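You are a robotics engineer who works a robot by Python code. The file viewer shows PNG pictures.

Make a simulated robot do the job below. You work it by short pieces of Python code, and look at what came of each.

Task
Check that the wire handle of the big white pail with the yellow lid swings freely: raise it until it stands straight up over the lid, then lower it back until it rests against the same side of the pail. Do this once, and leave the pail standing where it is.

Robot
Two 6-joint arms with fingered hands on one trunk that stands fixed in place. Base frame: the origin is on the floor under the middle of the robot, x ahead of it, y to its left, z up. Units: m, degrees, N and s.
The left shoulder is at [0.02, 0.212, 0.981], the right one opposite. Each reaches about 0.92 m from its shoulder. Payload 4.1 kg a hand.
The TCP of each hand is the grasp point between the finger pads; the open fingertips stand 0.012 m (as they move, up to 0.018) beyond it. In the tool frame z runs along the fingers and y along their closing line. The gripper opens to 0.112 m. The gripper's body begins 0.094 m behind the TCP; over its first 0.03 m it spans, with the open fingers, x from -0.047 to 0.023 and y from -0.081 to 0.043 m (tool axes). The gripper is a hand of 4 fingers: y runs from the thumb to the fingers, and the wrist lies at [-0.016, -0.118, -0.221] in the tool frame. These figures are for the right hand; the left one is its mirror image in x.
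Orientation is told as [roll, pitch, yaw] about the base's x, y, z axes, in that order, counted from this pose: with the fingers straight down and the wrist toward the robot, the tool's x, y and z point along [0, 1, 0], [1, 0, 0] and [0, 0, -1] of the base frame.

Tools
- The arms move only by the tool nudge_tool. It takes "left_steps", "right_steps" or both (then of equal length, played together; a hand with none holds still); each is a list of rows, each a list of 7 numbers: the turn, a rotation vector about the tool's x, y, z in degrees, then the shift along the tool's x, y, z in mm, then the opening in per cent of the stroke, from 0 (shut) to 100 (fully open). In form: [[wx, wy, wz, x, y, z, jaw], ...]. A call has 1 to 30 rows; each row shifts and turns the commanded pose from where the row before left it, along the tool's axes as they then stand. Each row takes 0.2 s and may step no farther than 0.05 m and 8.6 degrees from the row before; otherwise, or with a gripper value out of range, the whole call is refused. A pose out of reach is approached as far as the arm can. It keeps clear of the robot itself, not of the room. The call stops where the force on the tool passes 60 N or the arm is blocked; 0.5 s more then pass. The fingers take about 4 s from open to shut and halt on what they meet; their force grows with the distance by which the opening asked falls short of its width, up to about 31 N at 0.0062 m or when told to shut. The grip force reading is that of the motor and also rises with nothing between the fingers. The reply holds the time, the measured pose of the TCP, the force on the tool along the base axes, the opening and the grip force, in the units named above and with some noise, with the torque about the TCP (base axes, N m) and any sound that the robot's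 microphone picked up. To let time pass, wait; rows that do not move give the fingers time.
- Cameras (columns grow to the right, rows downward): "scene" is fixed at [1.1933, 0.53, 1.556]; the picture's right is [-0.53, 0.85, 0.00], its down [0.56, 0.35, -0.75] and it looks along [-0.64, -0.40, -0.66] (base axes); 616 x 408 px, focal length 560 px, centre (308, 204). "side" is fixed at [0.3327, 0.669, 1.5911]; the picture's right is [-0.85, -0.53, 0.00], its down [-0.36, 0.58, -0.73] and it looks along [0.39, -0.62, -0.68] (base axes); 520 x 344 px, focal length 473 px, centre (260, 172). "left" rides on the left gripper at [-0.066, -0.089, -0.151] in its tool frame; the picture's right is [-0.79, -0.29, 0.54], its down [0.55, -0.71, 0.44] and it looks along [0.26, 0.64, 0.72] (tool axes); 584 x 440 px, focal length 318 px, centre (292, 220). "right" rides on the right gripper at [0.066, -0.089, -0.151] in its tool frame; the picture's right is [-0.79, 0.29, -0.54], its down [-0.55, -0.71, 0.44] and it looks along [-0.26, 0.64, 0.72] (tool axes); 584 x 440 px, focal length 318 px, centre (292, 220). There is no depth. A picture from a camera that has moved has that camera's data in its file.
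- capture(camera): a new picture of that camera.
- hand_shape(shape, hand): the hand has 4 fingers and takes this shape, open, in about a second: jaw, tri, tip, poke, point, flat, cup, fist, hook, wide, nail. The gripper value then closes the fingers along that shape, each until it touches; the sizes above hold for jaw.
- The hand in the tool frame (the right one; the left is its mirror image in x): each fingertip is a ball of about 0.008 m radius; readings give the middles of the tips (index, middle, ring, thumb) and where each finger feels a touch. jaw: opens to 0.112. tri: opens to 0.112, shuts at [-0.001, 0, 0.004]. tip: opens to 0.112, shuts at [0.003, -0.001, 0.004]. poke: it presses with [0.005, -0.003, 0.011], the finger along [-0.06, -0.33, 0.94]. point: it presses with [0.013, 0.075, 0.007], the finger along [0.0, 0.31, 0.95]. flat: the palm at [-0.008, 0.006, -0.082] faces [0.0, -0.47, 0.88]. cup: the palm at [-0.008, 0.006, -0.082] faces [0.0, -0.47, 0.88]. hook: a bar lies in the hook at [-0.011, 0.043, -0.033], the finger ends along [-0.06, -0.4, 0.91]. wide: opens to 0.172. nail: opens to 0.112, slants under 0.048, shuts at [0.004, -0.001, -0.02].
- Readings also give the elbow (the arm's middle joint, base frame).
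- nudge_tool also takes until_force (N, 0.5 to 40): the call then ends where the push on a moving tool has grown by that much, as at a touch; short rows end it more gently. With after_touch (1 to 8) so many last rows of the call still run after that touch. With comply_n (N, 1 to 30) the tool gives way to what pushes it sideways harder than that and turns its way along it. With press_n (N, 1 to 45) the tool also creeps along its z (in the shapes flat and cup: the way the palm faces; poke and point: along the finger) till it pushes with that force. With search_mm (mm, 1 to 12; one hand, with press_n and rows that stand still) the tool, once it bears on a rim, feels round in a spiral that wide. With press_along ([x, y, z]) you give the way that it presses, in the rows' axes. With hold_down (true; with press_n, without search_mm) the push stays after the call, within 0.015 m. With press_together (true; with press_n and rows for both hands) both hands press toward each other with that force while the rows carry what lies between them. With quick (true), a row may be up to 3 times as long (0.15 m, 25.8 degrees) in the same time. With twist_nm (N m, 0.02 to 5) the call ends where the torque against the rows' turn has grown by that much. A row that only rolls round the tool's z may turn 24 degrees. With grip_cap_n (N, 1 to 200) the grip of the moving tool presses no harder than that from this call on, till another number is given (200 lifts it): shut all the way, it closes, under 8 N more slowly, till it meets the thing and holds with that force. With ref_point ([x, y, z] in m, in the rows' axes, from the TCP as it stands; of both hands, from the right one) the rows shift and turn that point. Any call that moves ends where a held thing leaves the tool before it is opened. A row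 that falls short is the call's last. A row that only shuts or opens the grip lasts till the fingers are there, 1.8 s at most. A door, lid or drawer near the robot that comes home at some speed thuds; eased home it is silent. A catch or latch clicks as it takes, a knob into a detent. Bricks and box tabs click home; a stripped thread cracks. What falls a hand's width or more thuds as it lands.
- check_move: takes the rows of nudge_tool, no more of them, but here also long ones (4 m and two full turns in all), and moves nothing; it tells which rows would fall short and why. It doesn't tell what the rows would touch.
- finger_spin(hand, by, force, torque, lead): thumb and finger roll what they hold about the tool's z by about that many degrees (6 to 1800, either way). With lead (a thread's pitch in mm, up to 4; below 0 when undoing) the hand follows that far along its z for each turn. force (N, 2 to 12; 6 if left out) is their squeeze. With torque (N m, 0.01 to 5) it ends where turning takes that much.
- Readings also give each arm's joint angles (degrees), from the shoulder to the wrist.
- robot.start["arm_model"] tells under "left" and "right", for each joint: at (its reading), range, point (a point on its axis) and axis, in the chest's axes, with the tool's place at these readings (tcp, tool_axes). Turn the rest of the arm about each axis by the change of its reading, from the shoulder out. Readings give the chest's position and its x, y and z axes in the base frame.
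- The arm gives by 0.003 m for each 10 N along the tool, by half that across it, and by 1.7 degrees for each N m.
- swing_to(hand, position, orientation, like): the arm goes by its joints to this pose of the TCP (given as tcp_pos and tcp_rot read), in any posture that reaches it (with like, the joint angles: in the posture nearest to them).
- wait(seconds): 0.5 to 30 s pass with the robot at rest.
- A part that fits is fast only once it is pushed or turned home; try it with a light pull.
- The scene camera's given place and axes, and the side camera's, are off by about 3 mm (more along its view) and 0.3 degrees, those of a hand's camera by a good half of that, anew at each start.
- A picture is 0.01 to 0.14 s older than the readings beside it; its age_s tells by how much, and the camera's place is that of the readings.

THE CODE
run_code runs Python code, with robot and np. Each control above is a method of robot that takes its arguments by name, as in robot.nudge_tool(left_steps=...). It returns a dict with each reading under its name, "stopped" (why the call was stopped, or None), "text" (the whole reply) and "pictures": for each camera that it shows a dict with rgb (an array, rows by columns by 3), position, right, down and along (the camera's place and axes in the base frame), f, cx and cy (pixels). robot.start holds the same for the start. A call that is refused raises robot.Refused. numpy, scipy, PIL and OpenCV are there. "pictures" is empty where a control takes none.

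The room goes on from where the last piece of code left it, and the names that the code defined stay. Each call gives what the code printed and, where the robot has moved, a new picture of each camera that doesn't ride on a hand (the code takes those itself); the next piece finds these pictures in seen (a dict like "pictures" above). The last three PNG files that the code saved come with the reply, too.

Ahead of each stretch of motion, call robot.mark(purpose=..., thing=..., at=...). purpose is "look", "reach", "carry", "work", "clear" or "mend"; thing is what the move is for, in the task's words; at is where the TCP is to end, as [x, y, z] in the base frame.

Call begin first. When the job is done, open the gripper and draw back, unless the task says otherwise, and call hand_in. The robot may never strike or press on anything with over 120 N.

Request:
begin()

```text
The code runs in /workdir/runs/start0.
clock: 0.0
left_tcp_pos: [0.5132, 0.4005, 1.0849]
left_tcp_rot: [0.0, 0.0, 9.9]
left_force: [-1.5, -0.3, -0.1]
left_moment: [-0.03, -0.01, 0.01]
left_finger_gap: 0.1118
left_finger_force: 0.0
left_shape: jaw
left_fingertips: [[-0.0118, 0.0626, 0.0039], [0.0111, 0.0641, 0.0044], [0.0337, 0.064, 0.0], [0.0004, -0.0644, 0.003]]
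left_joint angles: [1.3, 7.6, 0.0, 95.3, -32.4, 41.7, 19.4]
left_elbow: [0.1057, 0.339, 1.3219]
right_tcp_pos: [0.5282, -0.1526, 1.0655]
right_tcp_rot: [0.0, 0.0, 9.9]
right_force: [0.5, 0.7, -0.1]
right_moment: [-0.01, 0.02, -0.03]
right_finger_gap: 0.1118
right_finger_force: 0.1
right_shape: jaw
right_fingertips: [[0.0128, 0.0637, 0.0041], [-0.0111, 0.0645, 0.0039], [-0.0332, 0.0644, 0.0011], [-0.001, -0.0638, 0.002]]
right_joint angles: [-24.2, 14.8, 0.0, 104.9, -41.9, 37.3, 36.6]
right_elbow: [0.137, -0.2842, 1.3258]
chest position: [-0.0008, -0.0002, 0.98]
chest axes: [[1.0, 0.0, 0.0], [0.0, 1.0, 0.0], [0.0, 0.0, 1.0]]
at 0 s; pictures: scene, side
```

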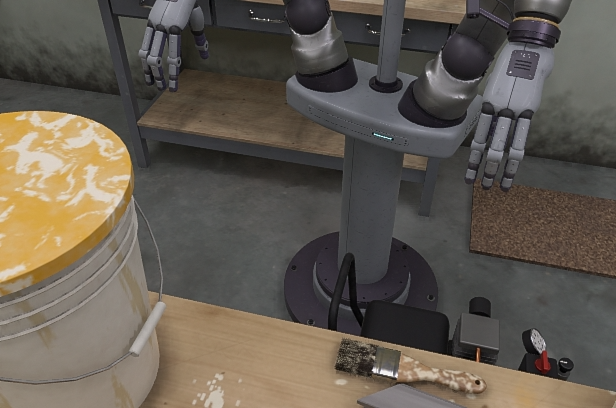

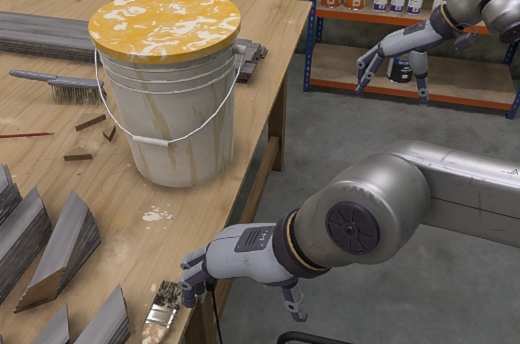

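```python
from PIL import Image
import json
print(robot.start.keys())
P={}
for c in ['scene','side','left','right']:
    r=robot.capture(camera=c)
    p=r['pictures'][c]; P[c]=p
    print(c,{k:v for k,v in p.items() if k!='rgb'})
    im=Image.fromarray(p['rgb']); im.save(f'raw_{c}.png')
for c in ['left','right','side']:
    im=Image.fromarray(P[c]['rgb']); im.resize((im.width*2,im.height*2),Image.LANCZOS).save(f'{c}.png')
print(robot.start['arm_model'])
```

```text
dict_keys(['stopped', 'text', 'clock', 'left_tcp_pos', 'left_tcp_rot', 'left_force', 'left_moment', 'left_finger_gap', 'left_finger_force', 'left_shape', 'left_fingertips', 'left_joint angles', 'left_elbow', 'right_tcp_pos', 'right_tcp_rot', 'right_force', 'right_moment', 'right_finger_gap', 'right_finger_force', 'right_shape', 'right_fingertips', 'right_joint angles', 'right_elbow', 'chest position', 'chest axes', 'pictures', 'arm_model'])
scene {'position': array([1.1933, 0.53  , 1.556 ]), 'right': array([-0.5329,  0.8462,  0.    ]), 'down': array([ 0.5591,  0.3521, -0.7506]), 'along': array([-0.6351, -0.4   , -0.6608]), 'f': 560.5, 'cx': 308.0, 'cy': 204.0, 'age_s': 0.043}
side {'position': array([0.3327, 0.669 , 1.5911]), 'right': array([-0.8508, -0.5256,  0.    ]), 'down': array([-0.3573,  0.5783, -0.7334]), 'along': array([ 0.3855, -0.624 , -0.6798]), 'f': 472.6, 'cx': 260.0, 'cy': 172.0, 'age_s': 0.038}
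left {'position': array([0.4352, 0.3189, 1.2356]), 'right': array([-0.1463, -0.8304, -0.5377]), 'down': array([-0.7949,  0.4223, -0.4358]), 'along': array([ 0.5889,  0.3637, -0.7218]), 'f': 318.5, 'cx': 292.0, 'cy': 220.0, 'age_s': 0.02}
right {'position': array([ 0.4316, -0.1043,  1.2145]), 'right': array([ 0.4186, -0.7309,  0.539 ]), 'down': array([-0.6045, -0.6672, -0.4352]), 'along': array([ 0.6777, -0.1437, -0.7211]), 'f': 318.5, 'cx': 292.0, 'cy': 220.0, 'age_s': 0.033}
{'left': {'at': [1.34, 7.59, 0.0, 95.33, -32.39, 41.73, 19.41], 'range': [[-129.0, 129.0], [-84.0, 118.0], [0.0, 0.0], [2.0, 147.0], [-164.0, 164.0], [-115.0, 115.0], [-172.0, 172.0]], 'point': [[0.02, 0.1566, -0.1514], [0.02, 0.2119, 0.0], [0.0347, 0.2502, 0.1039], [0.1051, 0.3387, 0.3414], [0.2008, 0.346, 0.355], [0.3931, 0.3964, 0.326], [0.4346, 0.4036, 0.2701]], 'axis': [[0.0, 0.3429, 0.9394], [-0.0233, 0.9391, -0.3428], [0.0, 0.0, 0.0], [-0.0233, 0.9391, -0.3428], [-0.9744, 0.0553, 0.2178], [0.1, 0.9747, 0.2], [-0.5932, -0.103, 0.7984]], 'slides': [False, False, False, False, False, False, False], 'tcp': [0.5125, 0.4004, 0.1047], 'tool_axes': [[-0.1712, 0.9852, -0.0001], [0.9853, 0.1712, 0.0004], [0.0004, -0.0001, -1.0]]}, 'right': {'at': [-24.21, 14.76, 0.0, 104.89, -41.88, 37.28, 36.56], 'range': [[-129.0, 129.0], [-84.0, 118.0], [0.0, 0.0], [2.0, 147.0], [-164.0, 164.0], [-115.0, 115.0], [-172.0, 172.0]], 'point': [[0.02, -0.1566, -0.1514], [0.02, -0.2119, 0.0], [0.046, -0.238, 0.1054], [0.1386, -0.2821, 0.3477], [0.2262, -0.2407, 0.3491], [0.4155, -0.1888, 0.3061], [0.457, -0.1815, 0.2502]], 'axis': [[0.0, 0.3429, -0.9394], [-0.4101, 0.8568, 0.3127], [0.0, 0.0, 0.0], [-0.4101, 0.8568, 0.3127], [0.7926, 0.5044, -0.3425], [-0.6065, 0.7097, -0.3585], [0.593, 0.1033, -0.7986]], 'slides': [False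, False, False, False, False, False, False], 'tcp': [0.5291, -0.1522, 0.0848], 'tool_axes': [[-0.1716, 0.9852, 0.0], [0.9852, 0.1716, 0.0001], [0.0001, 0.0001, -1.0]]}}
at 0 s; pictures: left.png, right.png, side.png
```

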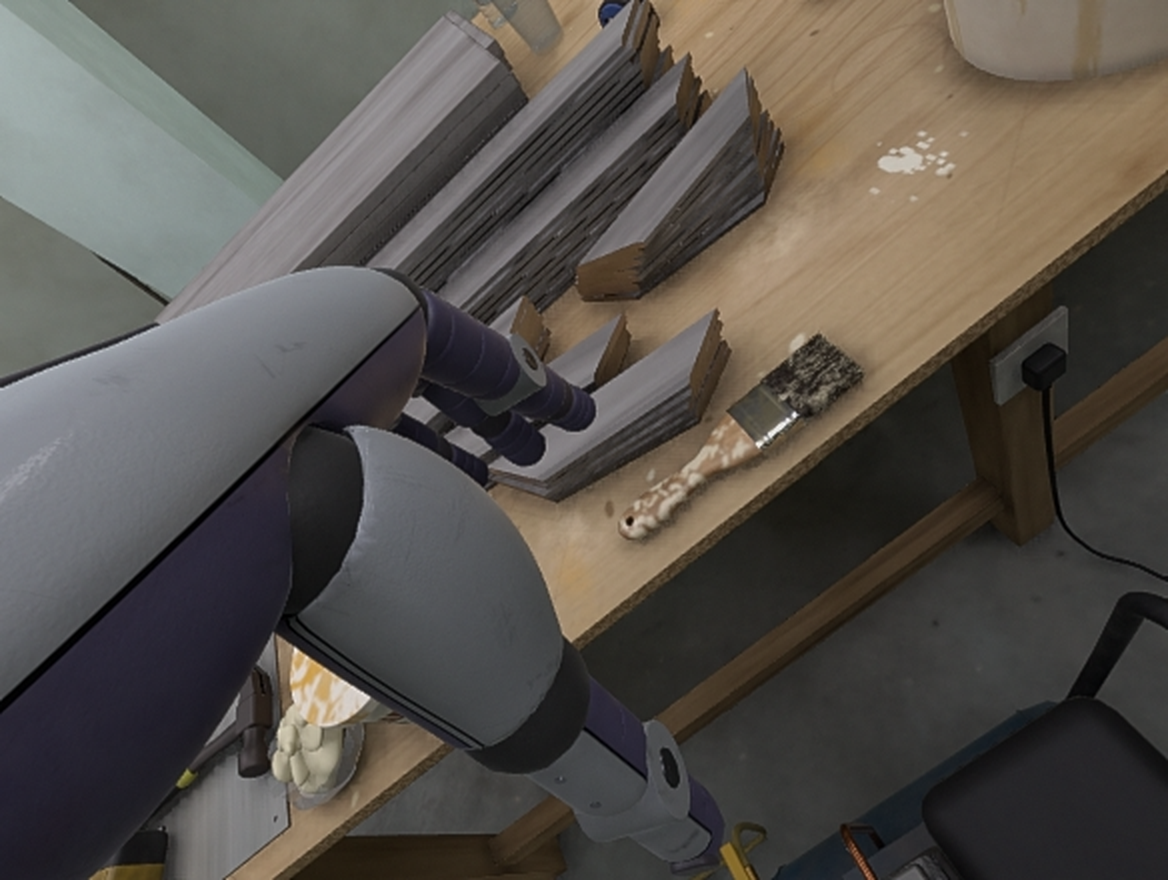

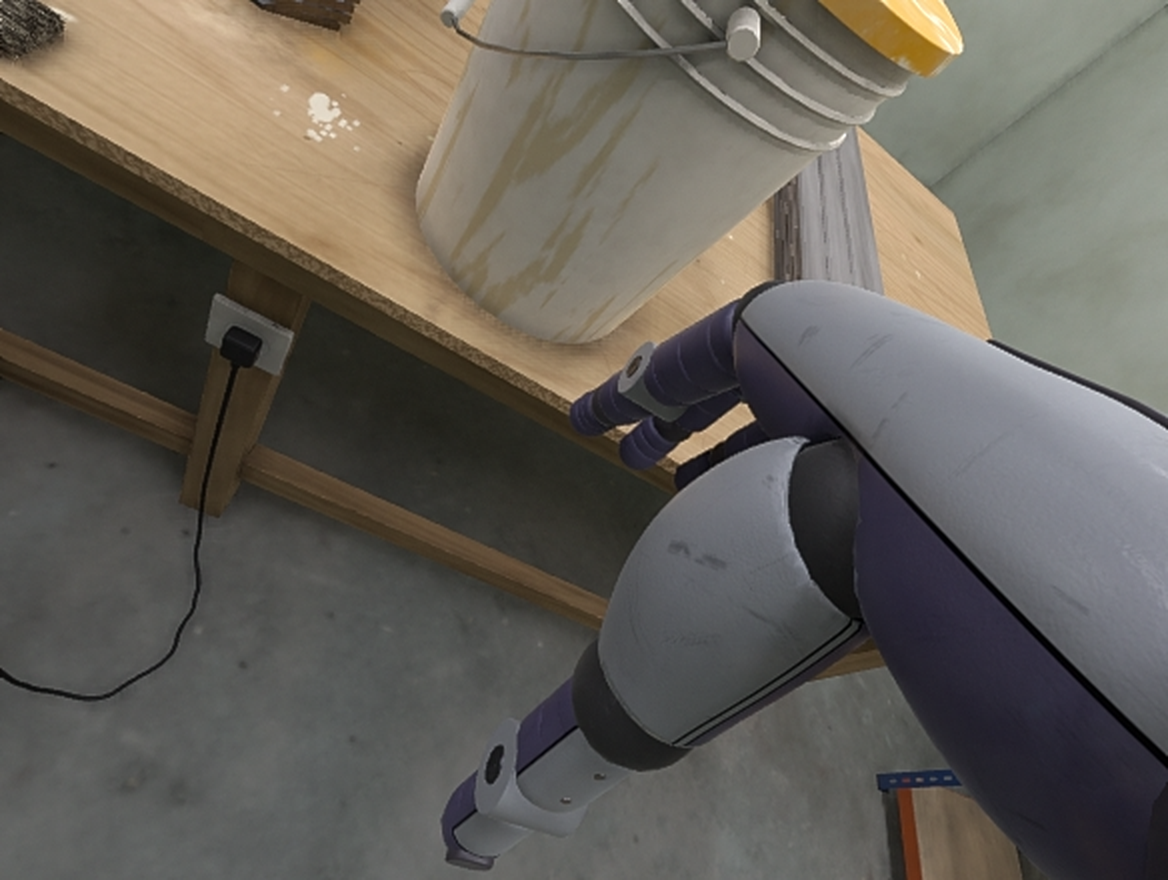

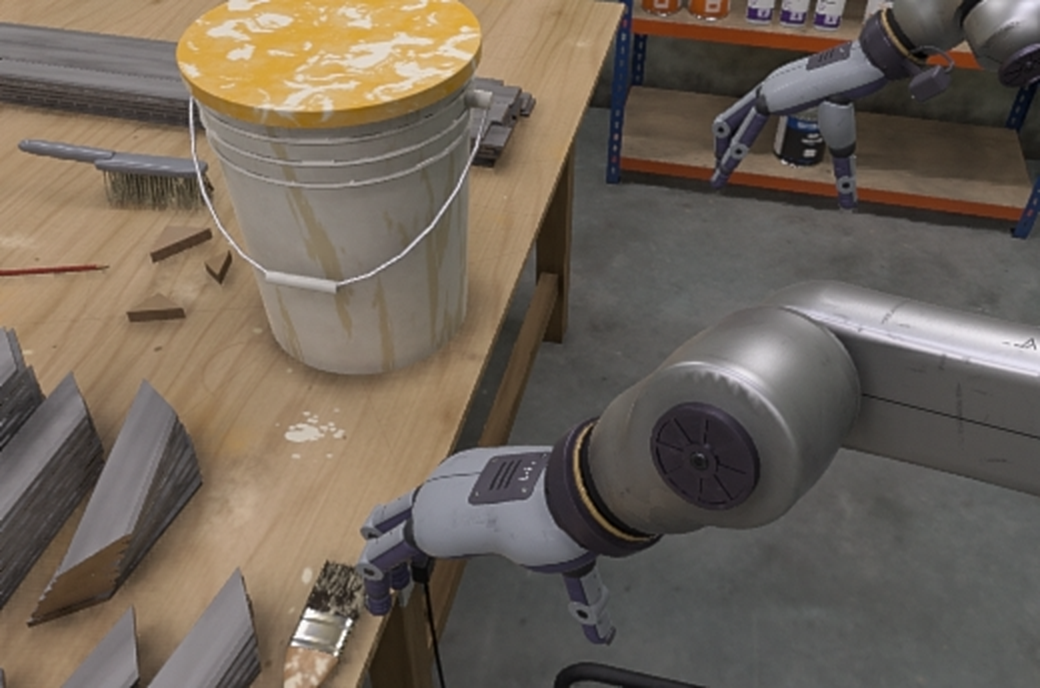

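```python
from PIL import ImageDraw
def crop(p,box,s,name,marks=None):
    im=Image.fromarray(p['rgb']).crop(box); im=im.resize((im.width*s,im.height*s),Image.BICUBIC)
    d=ImageDraw.Draw(im)
    st=10 if s>=6 else 20
    for u in range((box[0]//st+1)*st,box[2],st):
        d.line([((u-box[0])*s,0),((u-box[0])*s,6)],fill='red'); d.text(((u-box[0])*s+2,6),str(u),fill='red')
    for v in range((box[1]//st+1)*st,box[3],st):
        d.line([(0,(v-box[1])*s),(6,(v-box[1])*s)],fill='red'); d.text((8,(v-box[1])*s-4),str(v),fill='red')
    if marks is not None:
        for m in marks:
            x=(m[0]-box[0])*s;y=(m[1]-box[1])*s
            d.ellipse([x-1.5,y-1.5,x+1.5,y+1.5],fill=(m[2] if len(m)>2 else 'blue'))
    im.save(name)
crop(P['side'],(75,0,265,200),6,'a.png')
crop(P['scene'],(0,100,200,408),4,'b.png')
crop(P['right'],(195,0,495,185),4,'c.png')
```

```text
at 0 s; pictures: a.png, b.png, c.png
```

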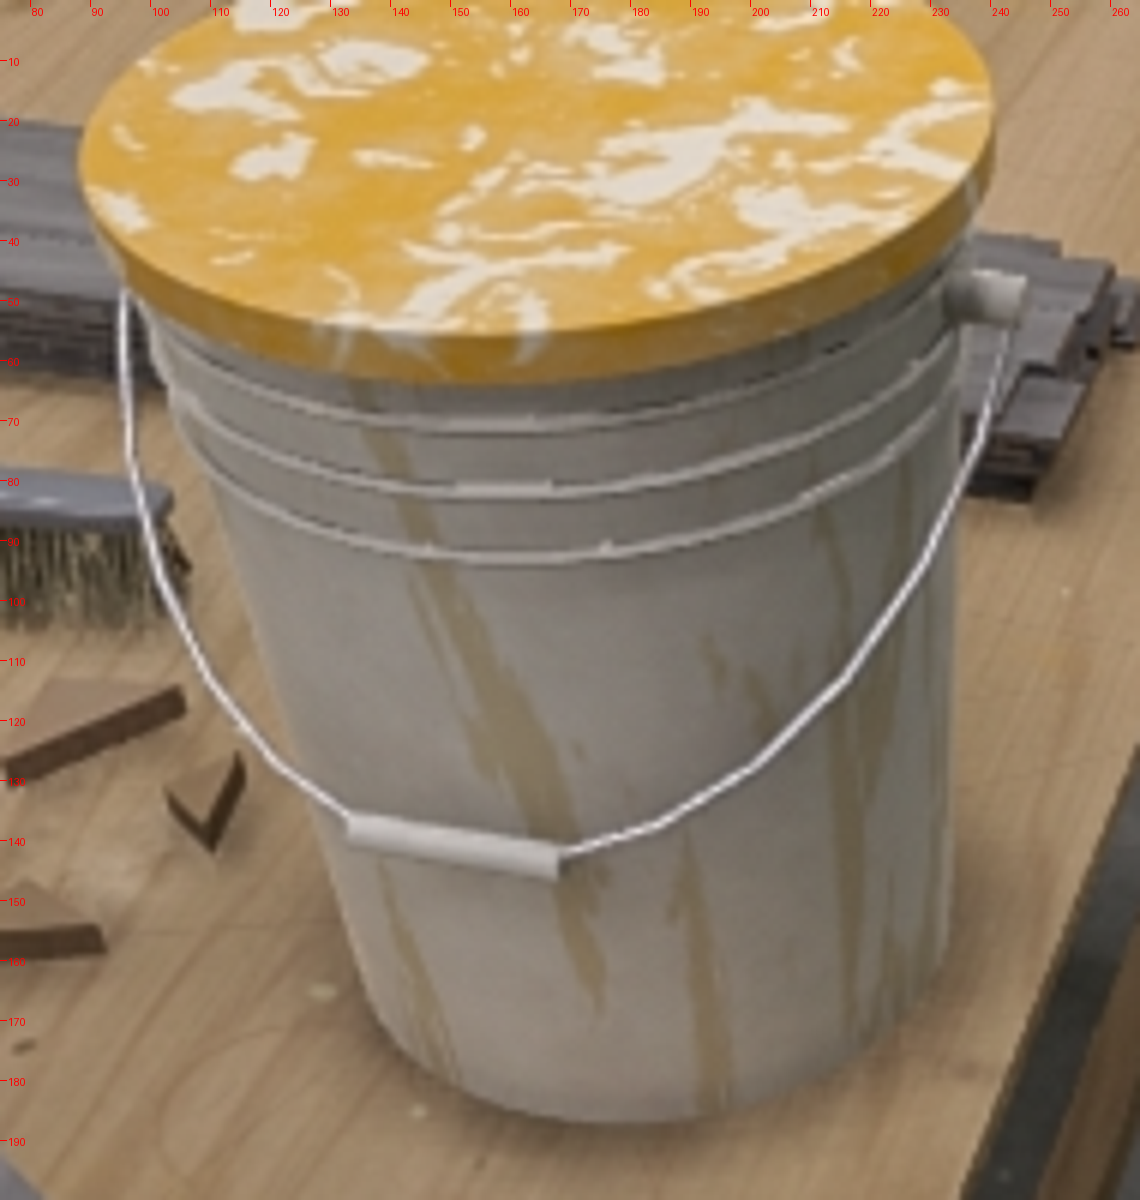

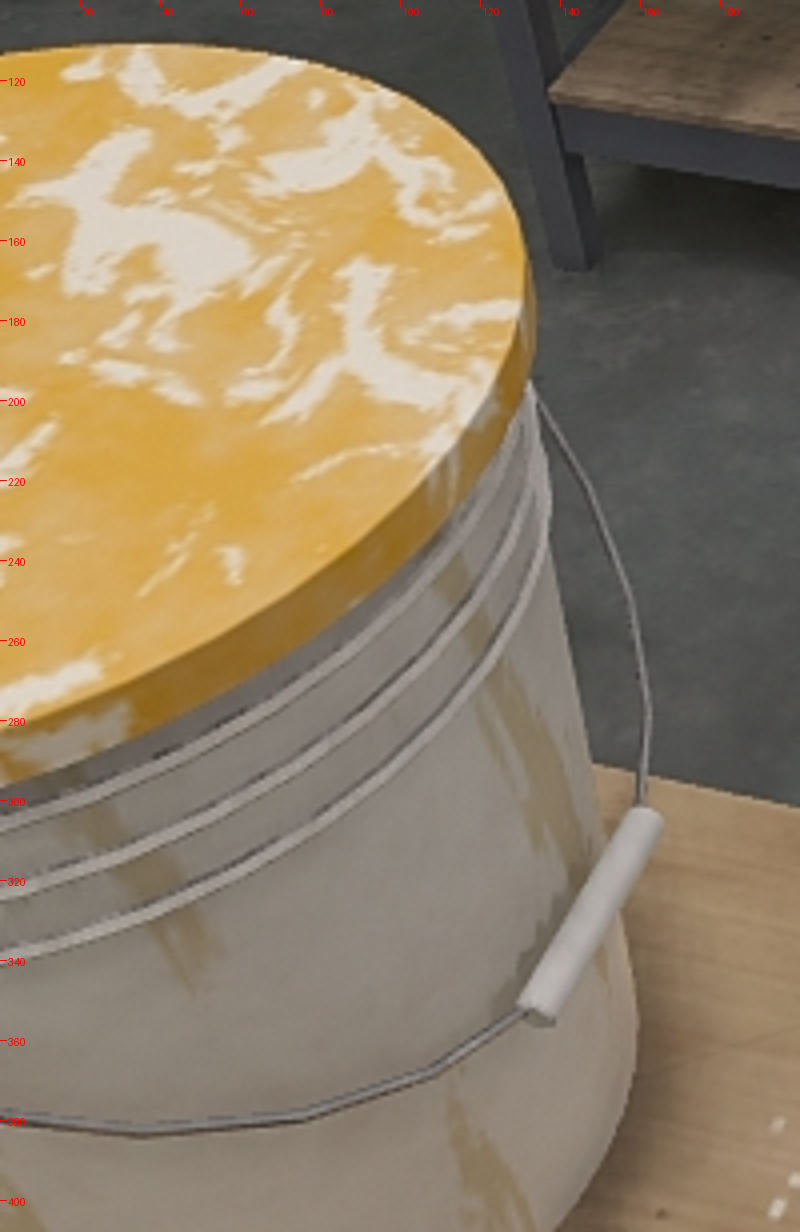

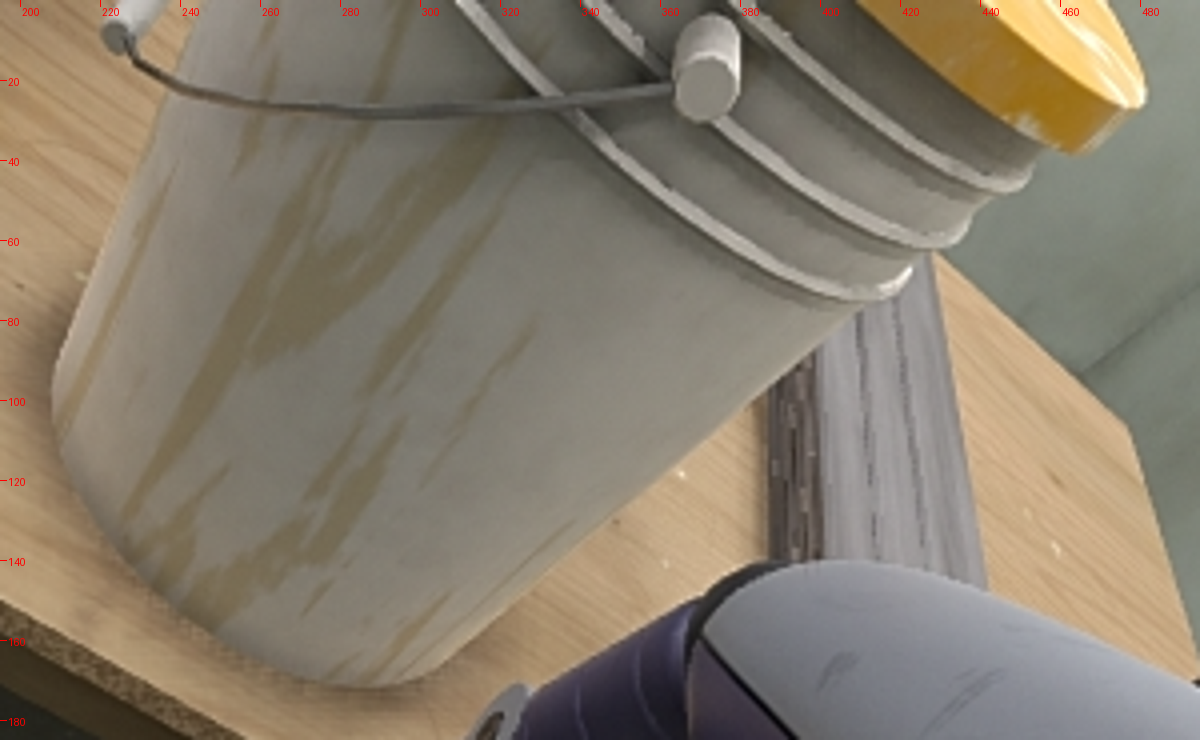

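```python
from scipy.optimize import least_squares
from scipy.spatial.transform import Rotation as Rot
np.set_printoptions(precision=4,suppress=True,linewidth=160)
def ray(p,uv):
    d=p['along']+p['right']*(uv[0]-p['cx'])/p['f']+p['down']*(uv[1]-p['cy'])/p['f']
    return np.array(p['position']),d/np.linalg.norm(d)
def proj(p,X):
    d=np.array(X)-p['position']; z=d@p['along']
    return np.stack([p['cx']+p['f']*(d@p['right'])/z,p['cy']+p['f']*(d@p['down'])/z],-1)
def tri(obs):
    A=np.zeros((3,3));b=np.zeros(3)
    for p,uv in obs:
        o,d=ray(p,uv);M=np.eye(3)-np.outer(d,d);A+=M;b+=M@o
    X=np.linalg.solve(A,b)
    return X,[np.round(proj(p,X)-uv,1) for p,uv in obs]
A_=tri([(P['side'],(168,143.5)),(P['scene'],(162,304.5)),(P['right'],(223.75,9.5))]);print(A_)
A2=tri([(P['side'],(168,143.5)),(P['scene'],(162,304.5))]);print(A2)
B_=tri([(P['side'],(133.3,137.8)),(P['scene'],(134,353.7))]);print(B_)
V=tri([(P['side'],(245.3,50.2)),(P['right'],(371.5,22.3))]);print(V)
print(B_[0]-A2[0],np.linalg.norm(B_[0]-A2[0]))
print('paint',tri([(P['side'],(151,216)),(P['scene'],(214,400)),(P['left'],(450,80)),(P['right'],(161,54))]))
# lid top edge
sd=[(78,165),(100,95),(150,42),(210,3),(950,3),(985,60),(993,110),(975,165),(900,235),(800,285),(700,315),(600,331),(500,336),(400,332),(300,318),(200,285),(130,240),(90,200)]
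sd=[(75+x/6,y/6) for x,y in sd]
sc=[(0,55),(140,43),(300,59),(400,95),(480,155),(520,225),(527,290),(505,365),(440,460),(350,547),(250,613),(130,675),(0,727)]
sc=[(x/4,100+y/4) for x,y in sc]
rt=[(940,0),(1000,45),(1060,80),(1120,106),(1145,90),(1130,45),(1105,3)]
rt=[(195+x/4,y/4) for x,y in rt]
def onz(p,uv,z):
    o,d=ray(p,uv);return o+d*(z-o[2])/d[2]
def res(q):
    r=[]
    for p,L in [(P['side'],sd),(P['scene'],sc)]:
        for uv in L:
            X=onz(p,uv,q[2]); r.append(np.hypot(X[0]-q[0],X[1]-q[1])-q[3])
    return r
s=least_squares(res,[0.85,0,1.1,0.15]);print(s.x,s.fun)
lid=s.x
```

```text
(array([0.8992, 0.1125, 0.9576]), [array([2.1, 0.2]), array([-1.1,  2.5]), array([-0.2, -2.8])])
(array([0.899 , 0.117 , 0.9635]), [array([ 0.4, -0.8]), array([0.8, 1.1])])
(array([0.9736, 0.1412, 0.9638]), [array([ 0.5, -0.8]), array([0.9, 1.2])])
(array([ 0.8281, -0.0747,  1.1073]), [array([0. , 0.6]), array([ 1.2, -0.6])])
[0.0746 0.0242 0.0003] 0.07843898513002208
paint (array([0.9095, 0.1906, 0.7998]), [array([ 2.2, -0.5]), array([0.6, 2.8]), array([ 0. , -0.5]), array([-0.1, -1.4])])
[ 0.9821 -0.0187  1.1649  0.1556] [ 0.0008  0.0006  0.0021  0.0041  0.0014 -0.0043 -0.0044 -0.0022  0.0005  0.0032  0.0046  0.0043  0.0031  0.0022  0.0019  0.0001 -0.0015  0.0003  0.0011
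  0.0013  0.0003 -0.0009 -0.0013 -0.0009 -0.0003 -0.0008 -0.0019 -0.0021 -0.0035 -0.0041 -0.0039]
at 0 s; pictures: none, as the robot has not moved
```

```python
import cv2
PA={}
for c in ['scene','side','left','right']:
    L=[robot.capture(camera=c)['pictures'][c] for i in range(6)]
    p=dict(L[0]); p['rgb']=np.mean([l['rgb'].astype(float) for l in L],0).round().astype(np.uint8)
    for k in ['position','right','down','along']:
        p[k]=np.mean([l[k] for l in L],0); 
    print(c,p['position'],np.std([l['position'] for l in L],0),np.std([l['along'] for l in L],0))
    PA[c]=p
crop(PA['scene'],(0,0,616,408),2,'a.png')
crop(PA['side'],(75,0,265,110),8,'b.png')
crop(PA['left'],(400,0,584,120),6,'c.png')
```

```text
scene [1.1933 0.53   1.556 ] [0. 0. 0.] [0. 0. 0.]
side [0.3327 0.669  1.5911] [0. 0. 0.] [0. 0. 0.]
left [0.4352 0.3189 1.2356] [0. 0. 0.] [0. 0. 0.]
right [ 0.4316 -0.1043  1.2145] [0. 0. 0.] [0. 0. 0.]
at 0 s; pictures: a.png, b.png, c.png
```

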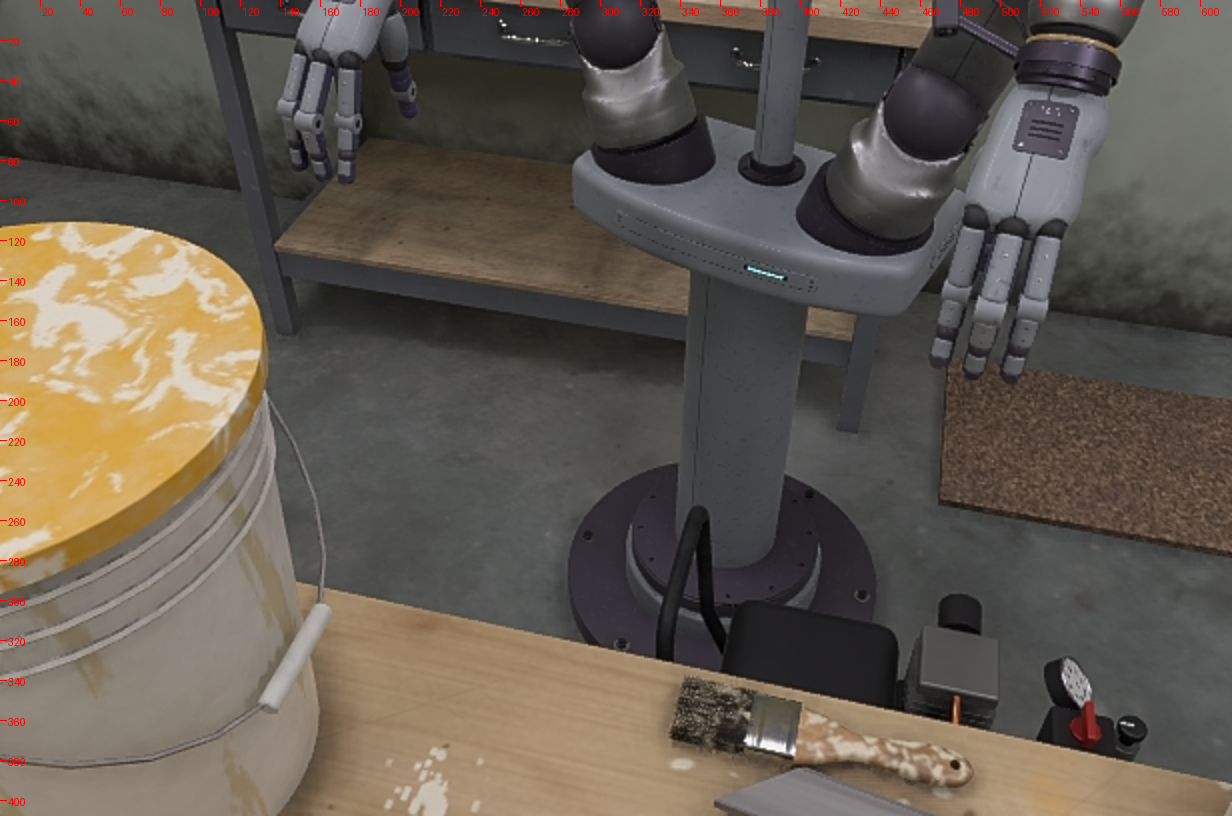

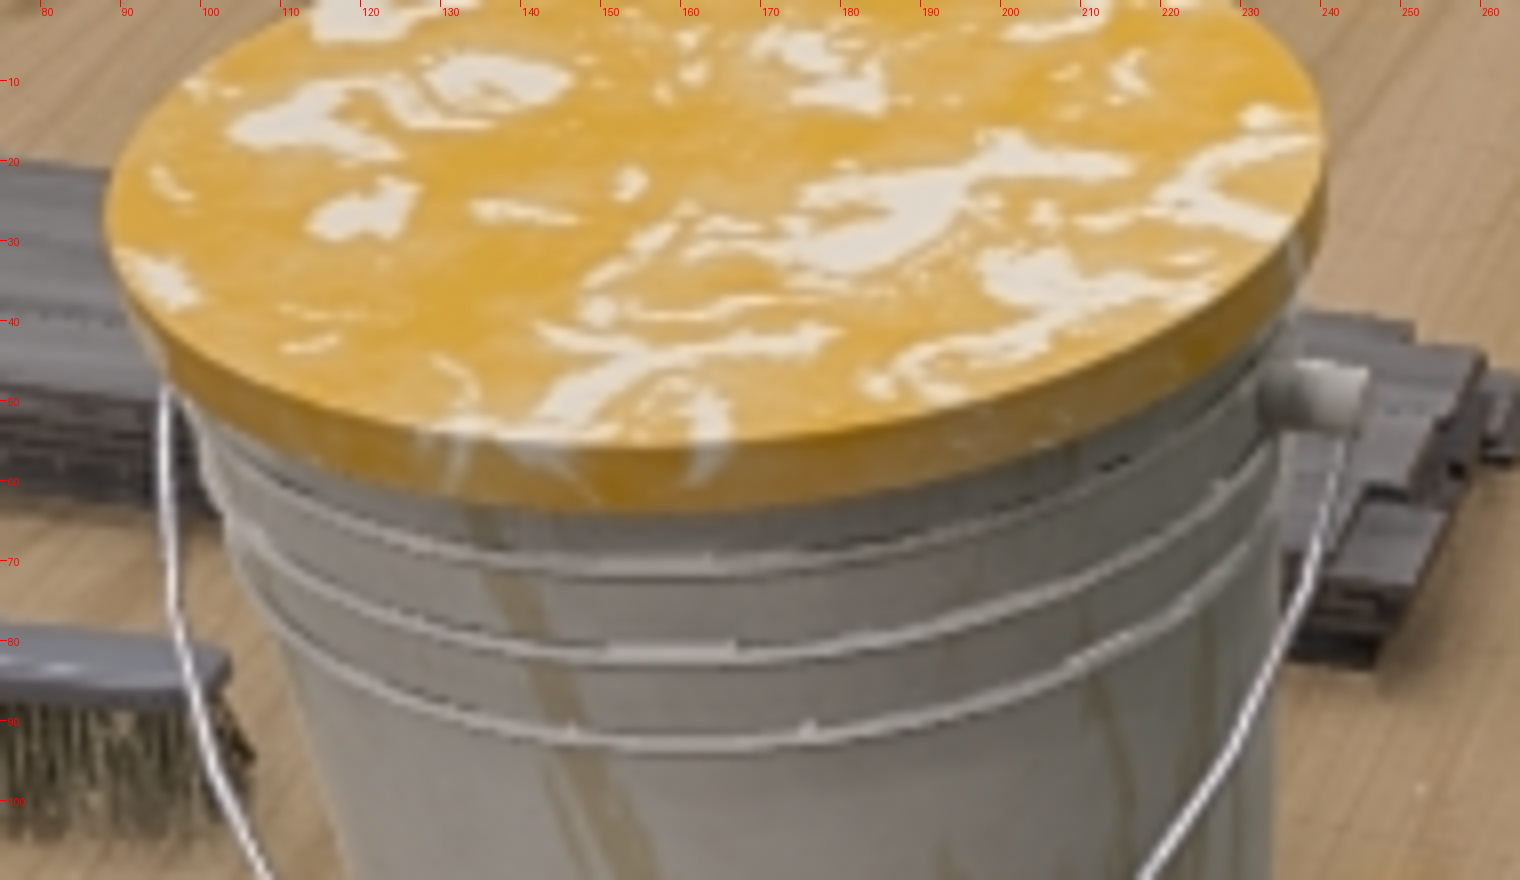

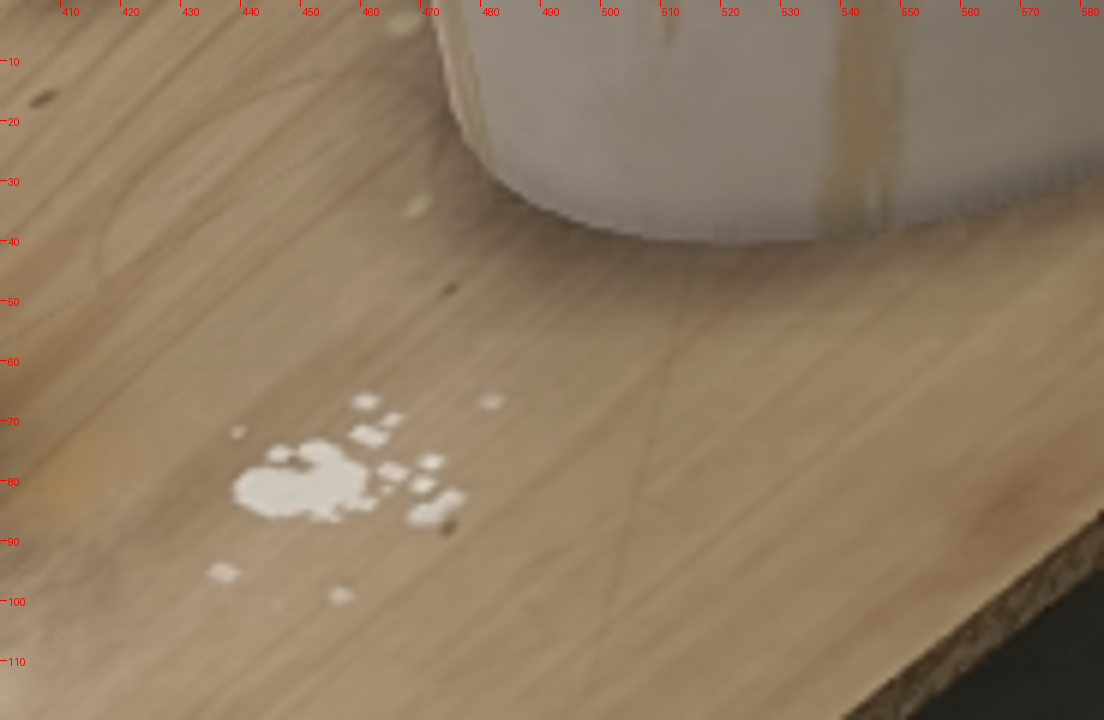

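```python
crop(PA['scene'],(170,350,270,408),10,'a.png')
crop(PA['side'],(120,185,200,245),12,'b.png')
crop(PA['right'],(120,20,225,95),10,'c.png')
```

```text
at 0 s; pictures: a.png, b.png, c.png
```

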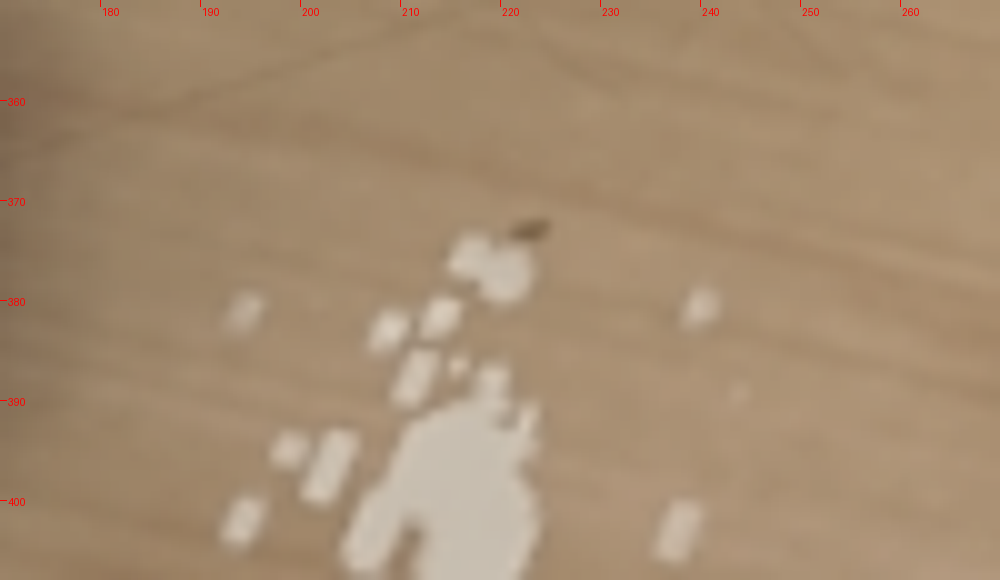

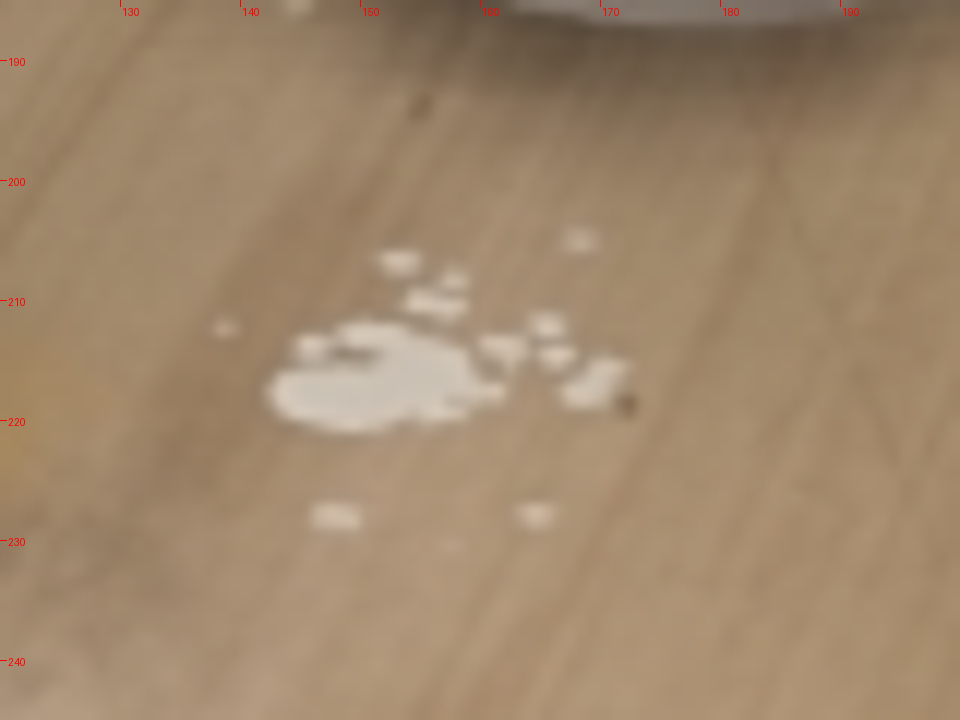

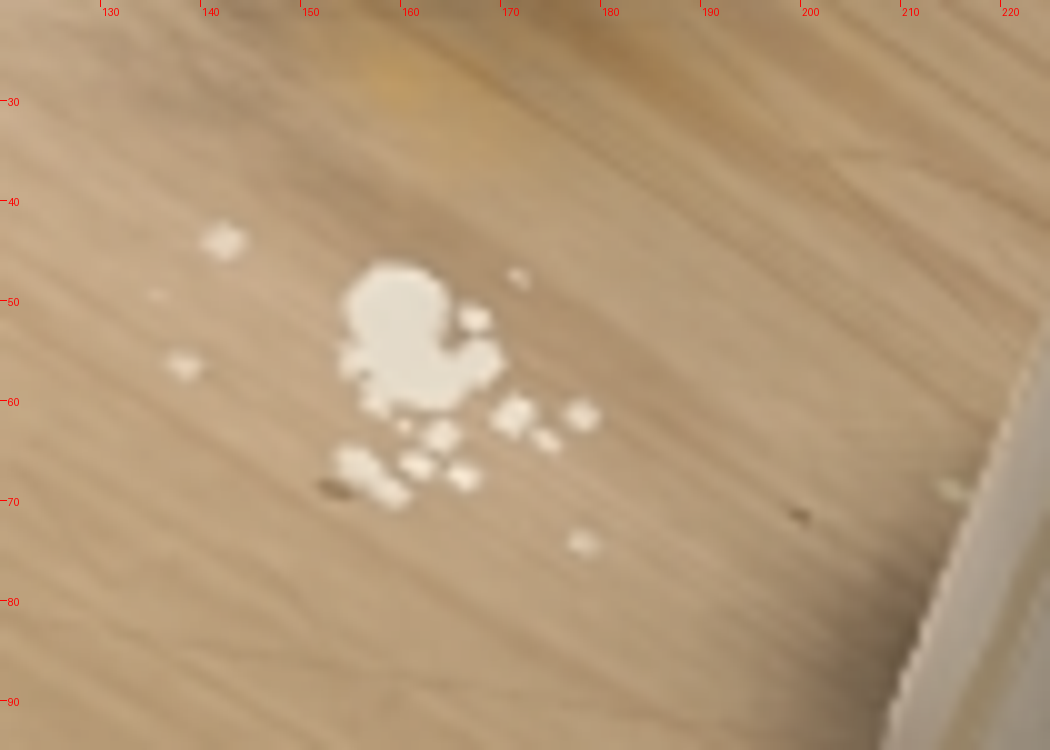

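```python
R0=np.array([[0,1,0],[1,0,0],[0,0,-1.]]).T
def Rof(rpy): return Rot.from_euler('xyz',rpy,degrees=True).as_matrix()@R0
def rpyof(R): return Rot.from_matrix(R@R0.T).as_euler('xyz',degrees=True)
S=robot.start
def tips(S,h): return np.array(S[h+'_tcp_pos'])+np.array(S[h+'_fingertips'])@Rof(S[h+'_tcp_rot']).T
TR=tips(S,'right');TL=tips(S,'left')
def mos(items,name):
    ims=[]
    for it in items:
        crop(*it[:3],'tmp_.png',it[3] if len(it)>3 else None); ims.append(Image.open('tmp_.png').copy())
    import os; os.remove('tmp_.png')
    W=sum(i.width for i in ims);H=max(i.height for i in ims);o=Image.new('RGB',(W,H));x=0
    for i in ims:o.paste(i,(x,0));x+=i.width
    o.save(name)
mos([(PA['scene'],(130,30,220,100),8,proj(PA['scene'],TR)),(PA['scene'],(450,140,530,210),8,proj(PA['scene'],TL))],'a.png')
mos([(PA['side'],(345,50,440,120),8,proj(PA['side'],TR)),(PA['side'],(170,260,220,330),8,proj(PA['side'],TL)),(PA['side'],(275,260,320,330),8,proj(PA['side'],TL))],'b.png')
mos([(PA['right'],(200,160,380,440),4,proj(PA['right'],TR)),(PA['left'],(200,160,380,440),4,proj(PA['left'],TL))],'c.png')
print(proj(PA['scene'],TR),proj(PA['scene'],TL),proj(PA['side'],TR),proj(PA['side'],TL))
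```

```text
[[172.5256  89.6422]
 [160.5572  87.1243]
 [149.6196  83.2762]
 [202.8422  55.7667]] [[469.4305 178.845 ]
 [486.3903 183.8573]
 [504.4688 185.347 ]
 [492.9086 131.2425]] [[359.5812  90.7396]
 [361.8586  84.6108]
 [364.4823  78.1177]
 [425.2118  99.5553]] [[208.6366 273.7272]
 [199.4784 287.7556]
 [190.7276 300.5369]
 [299.4494 314.2477]]
at 0 s; pictures: a.png, b.png, c.png
```

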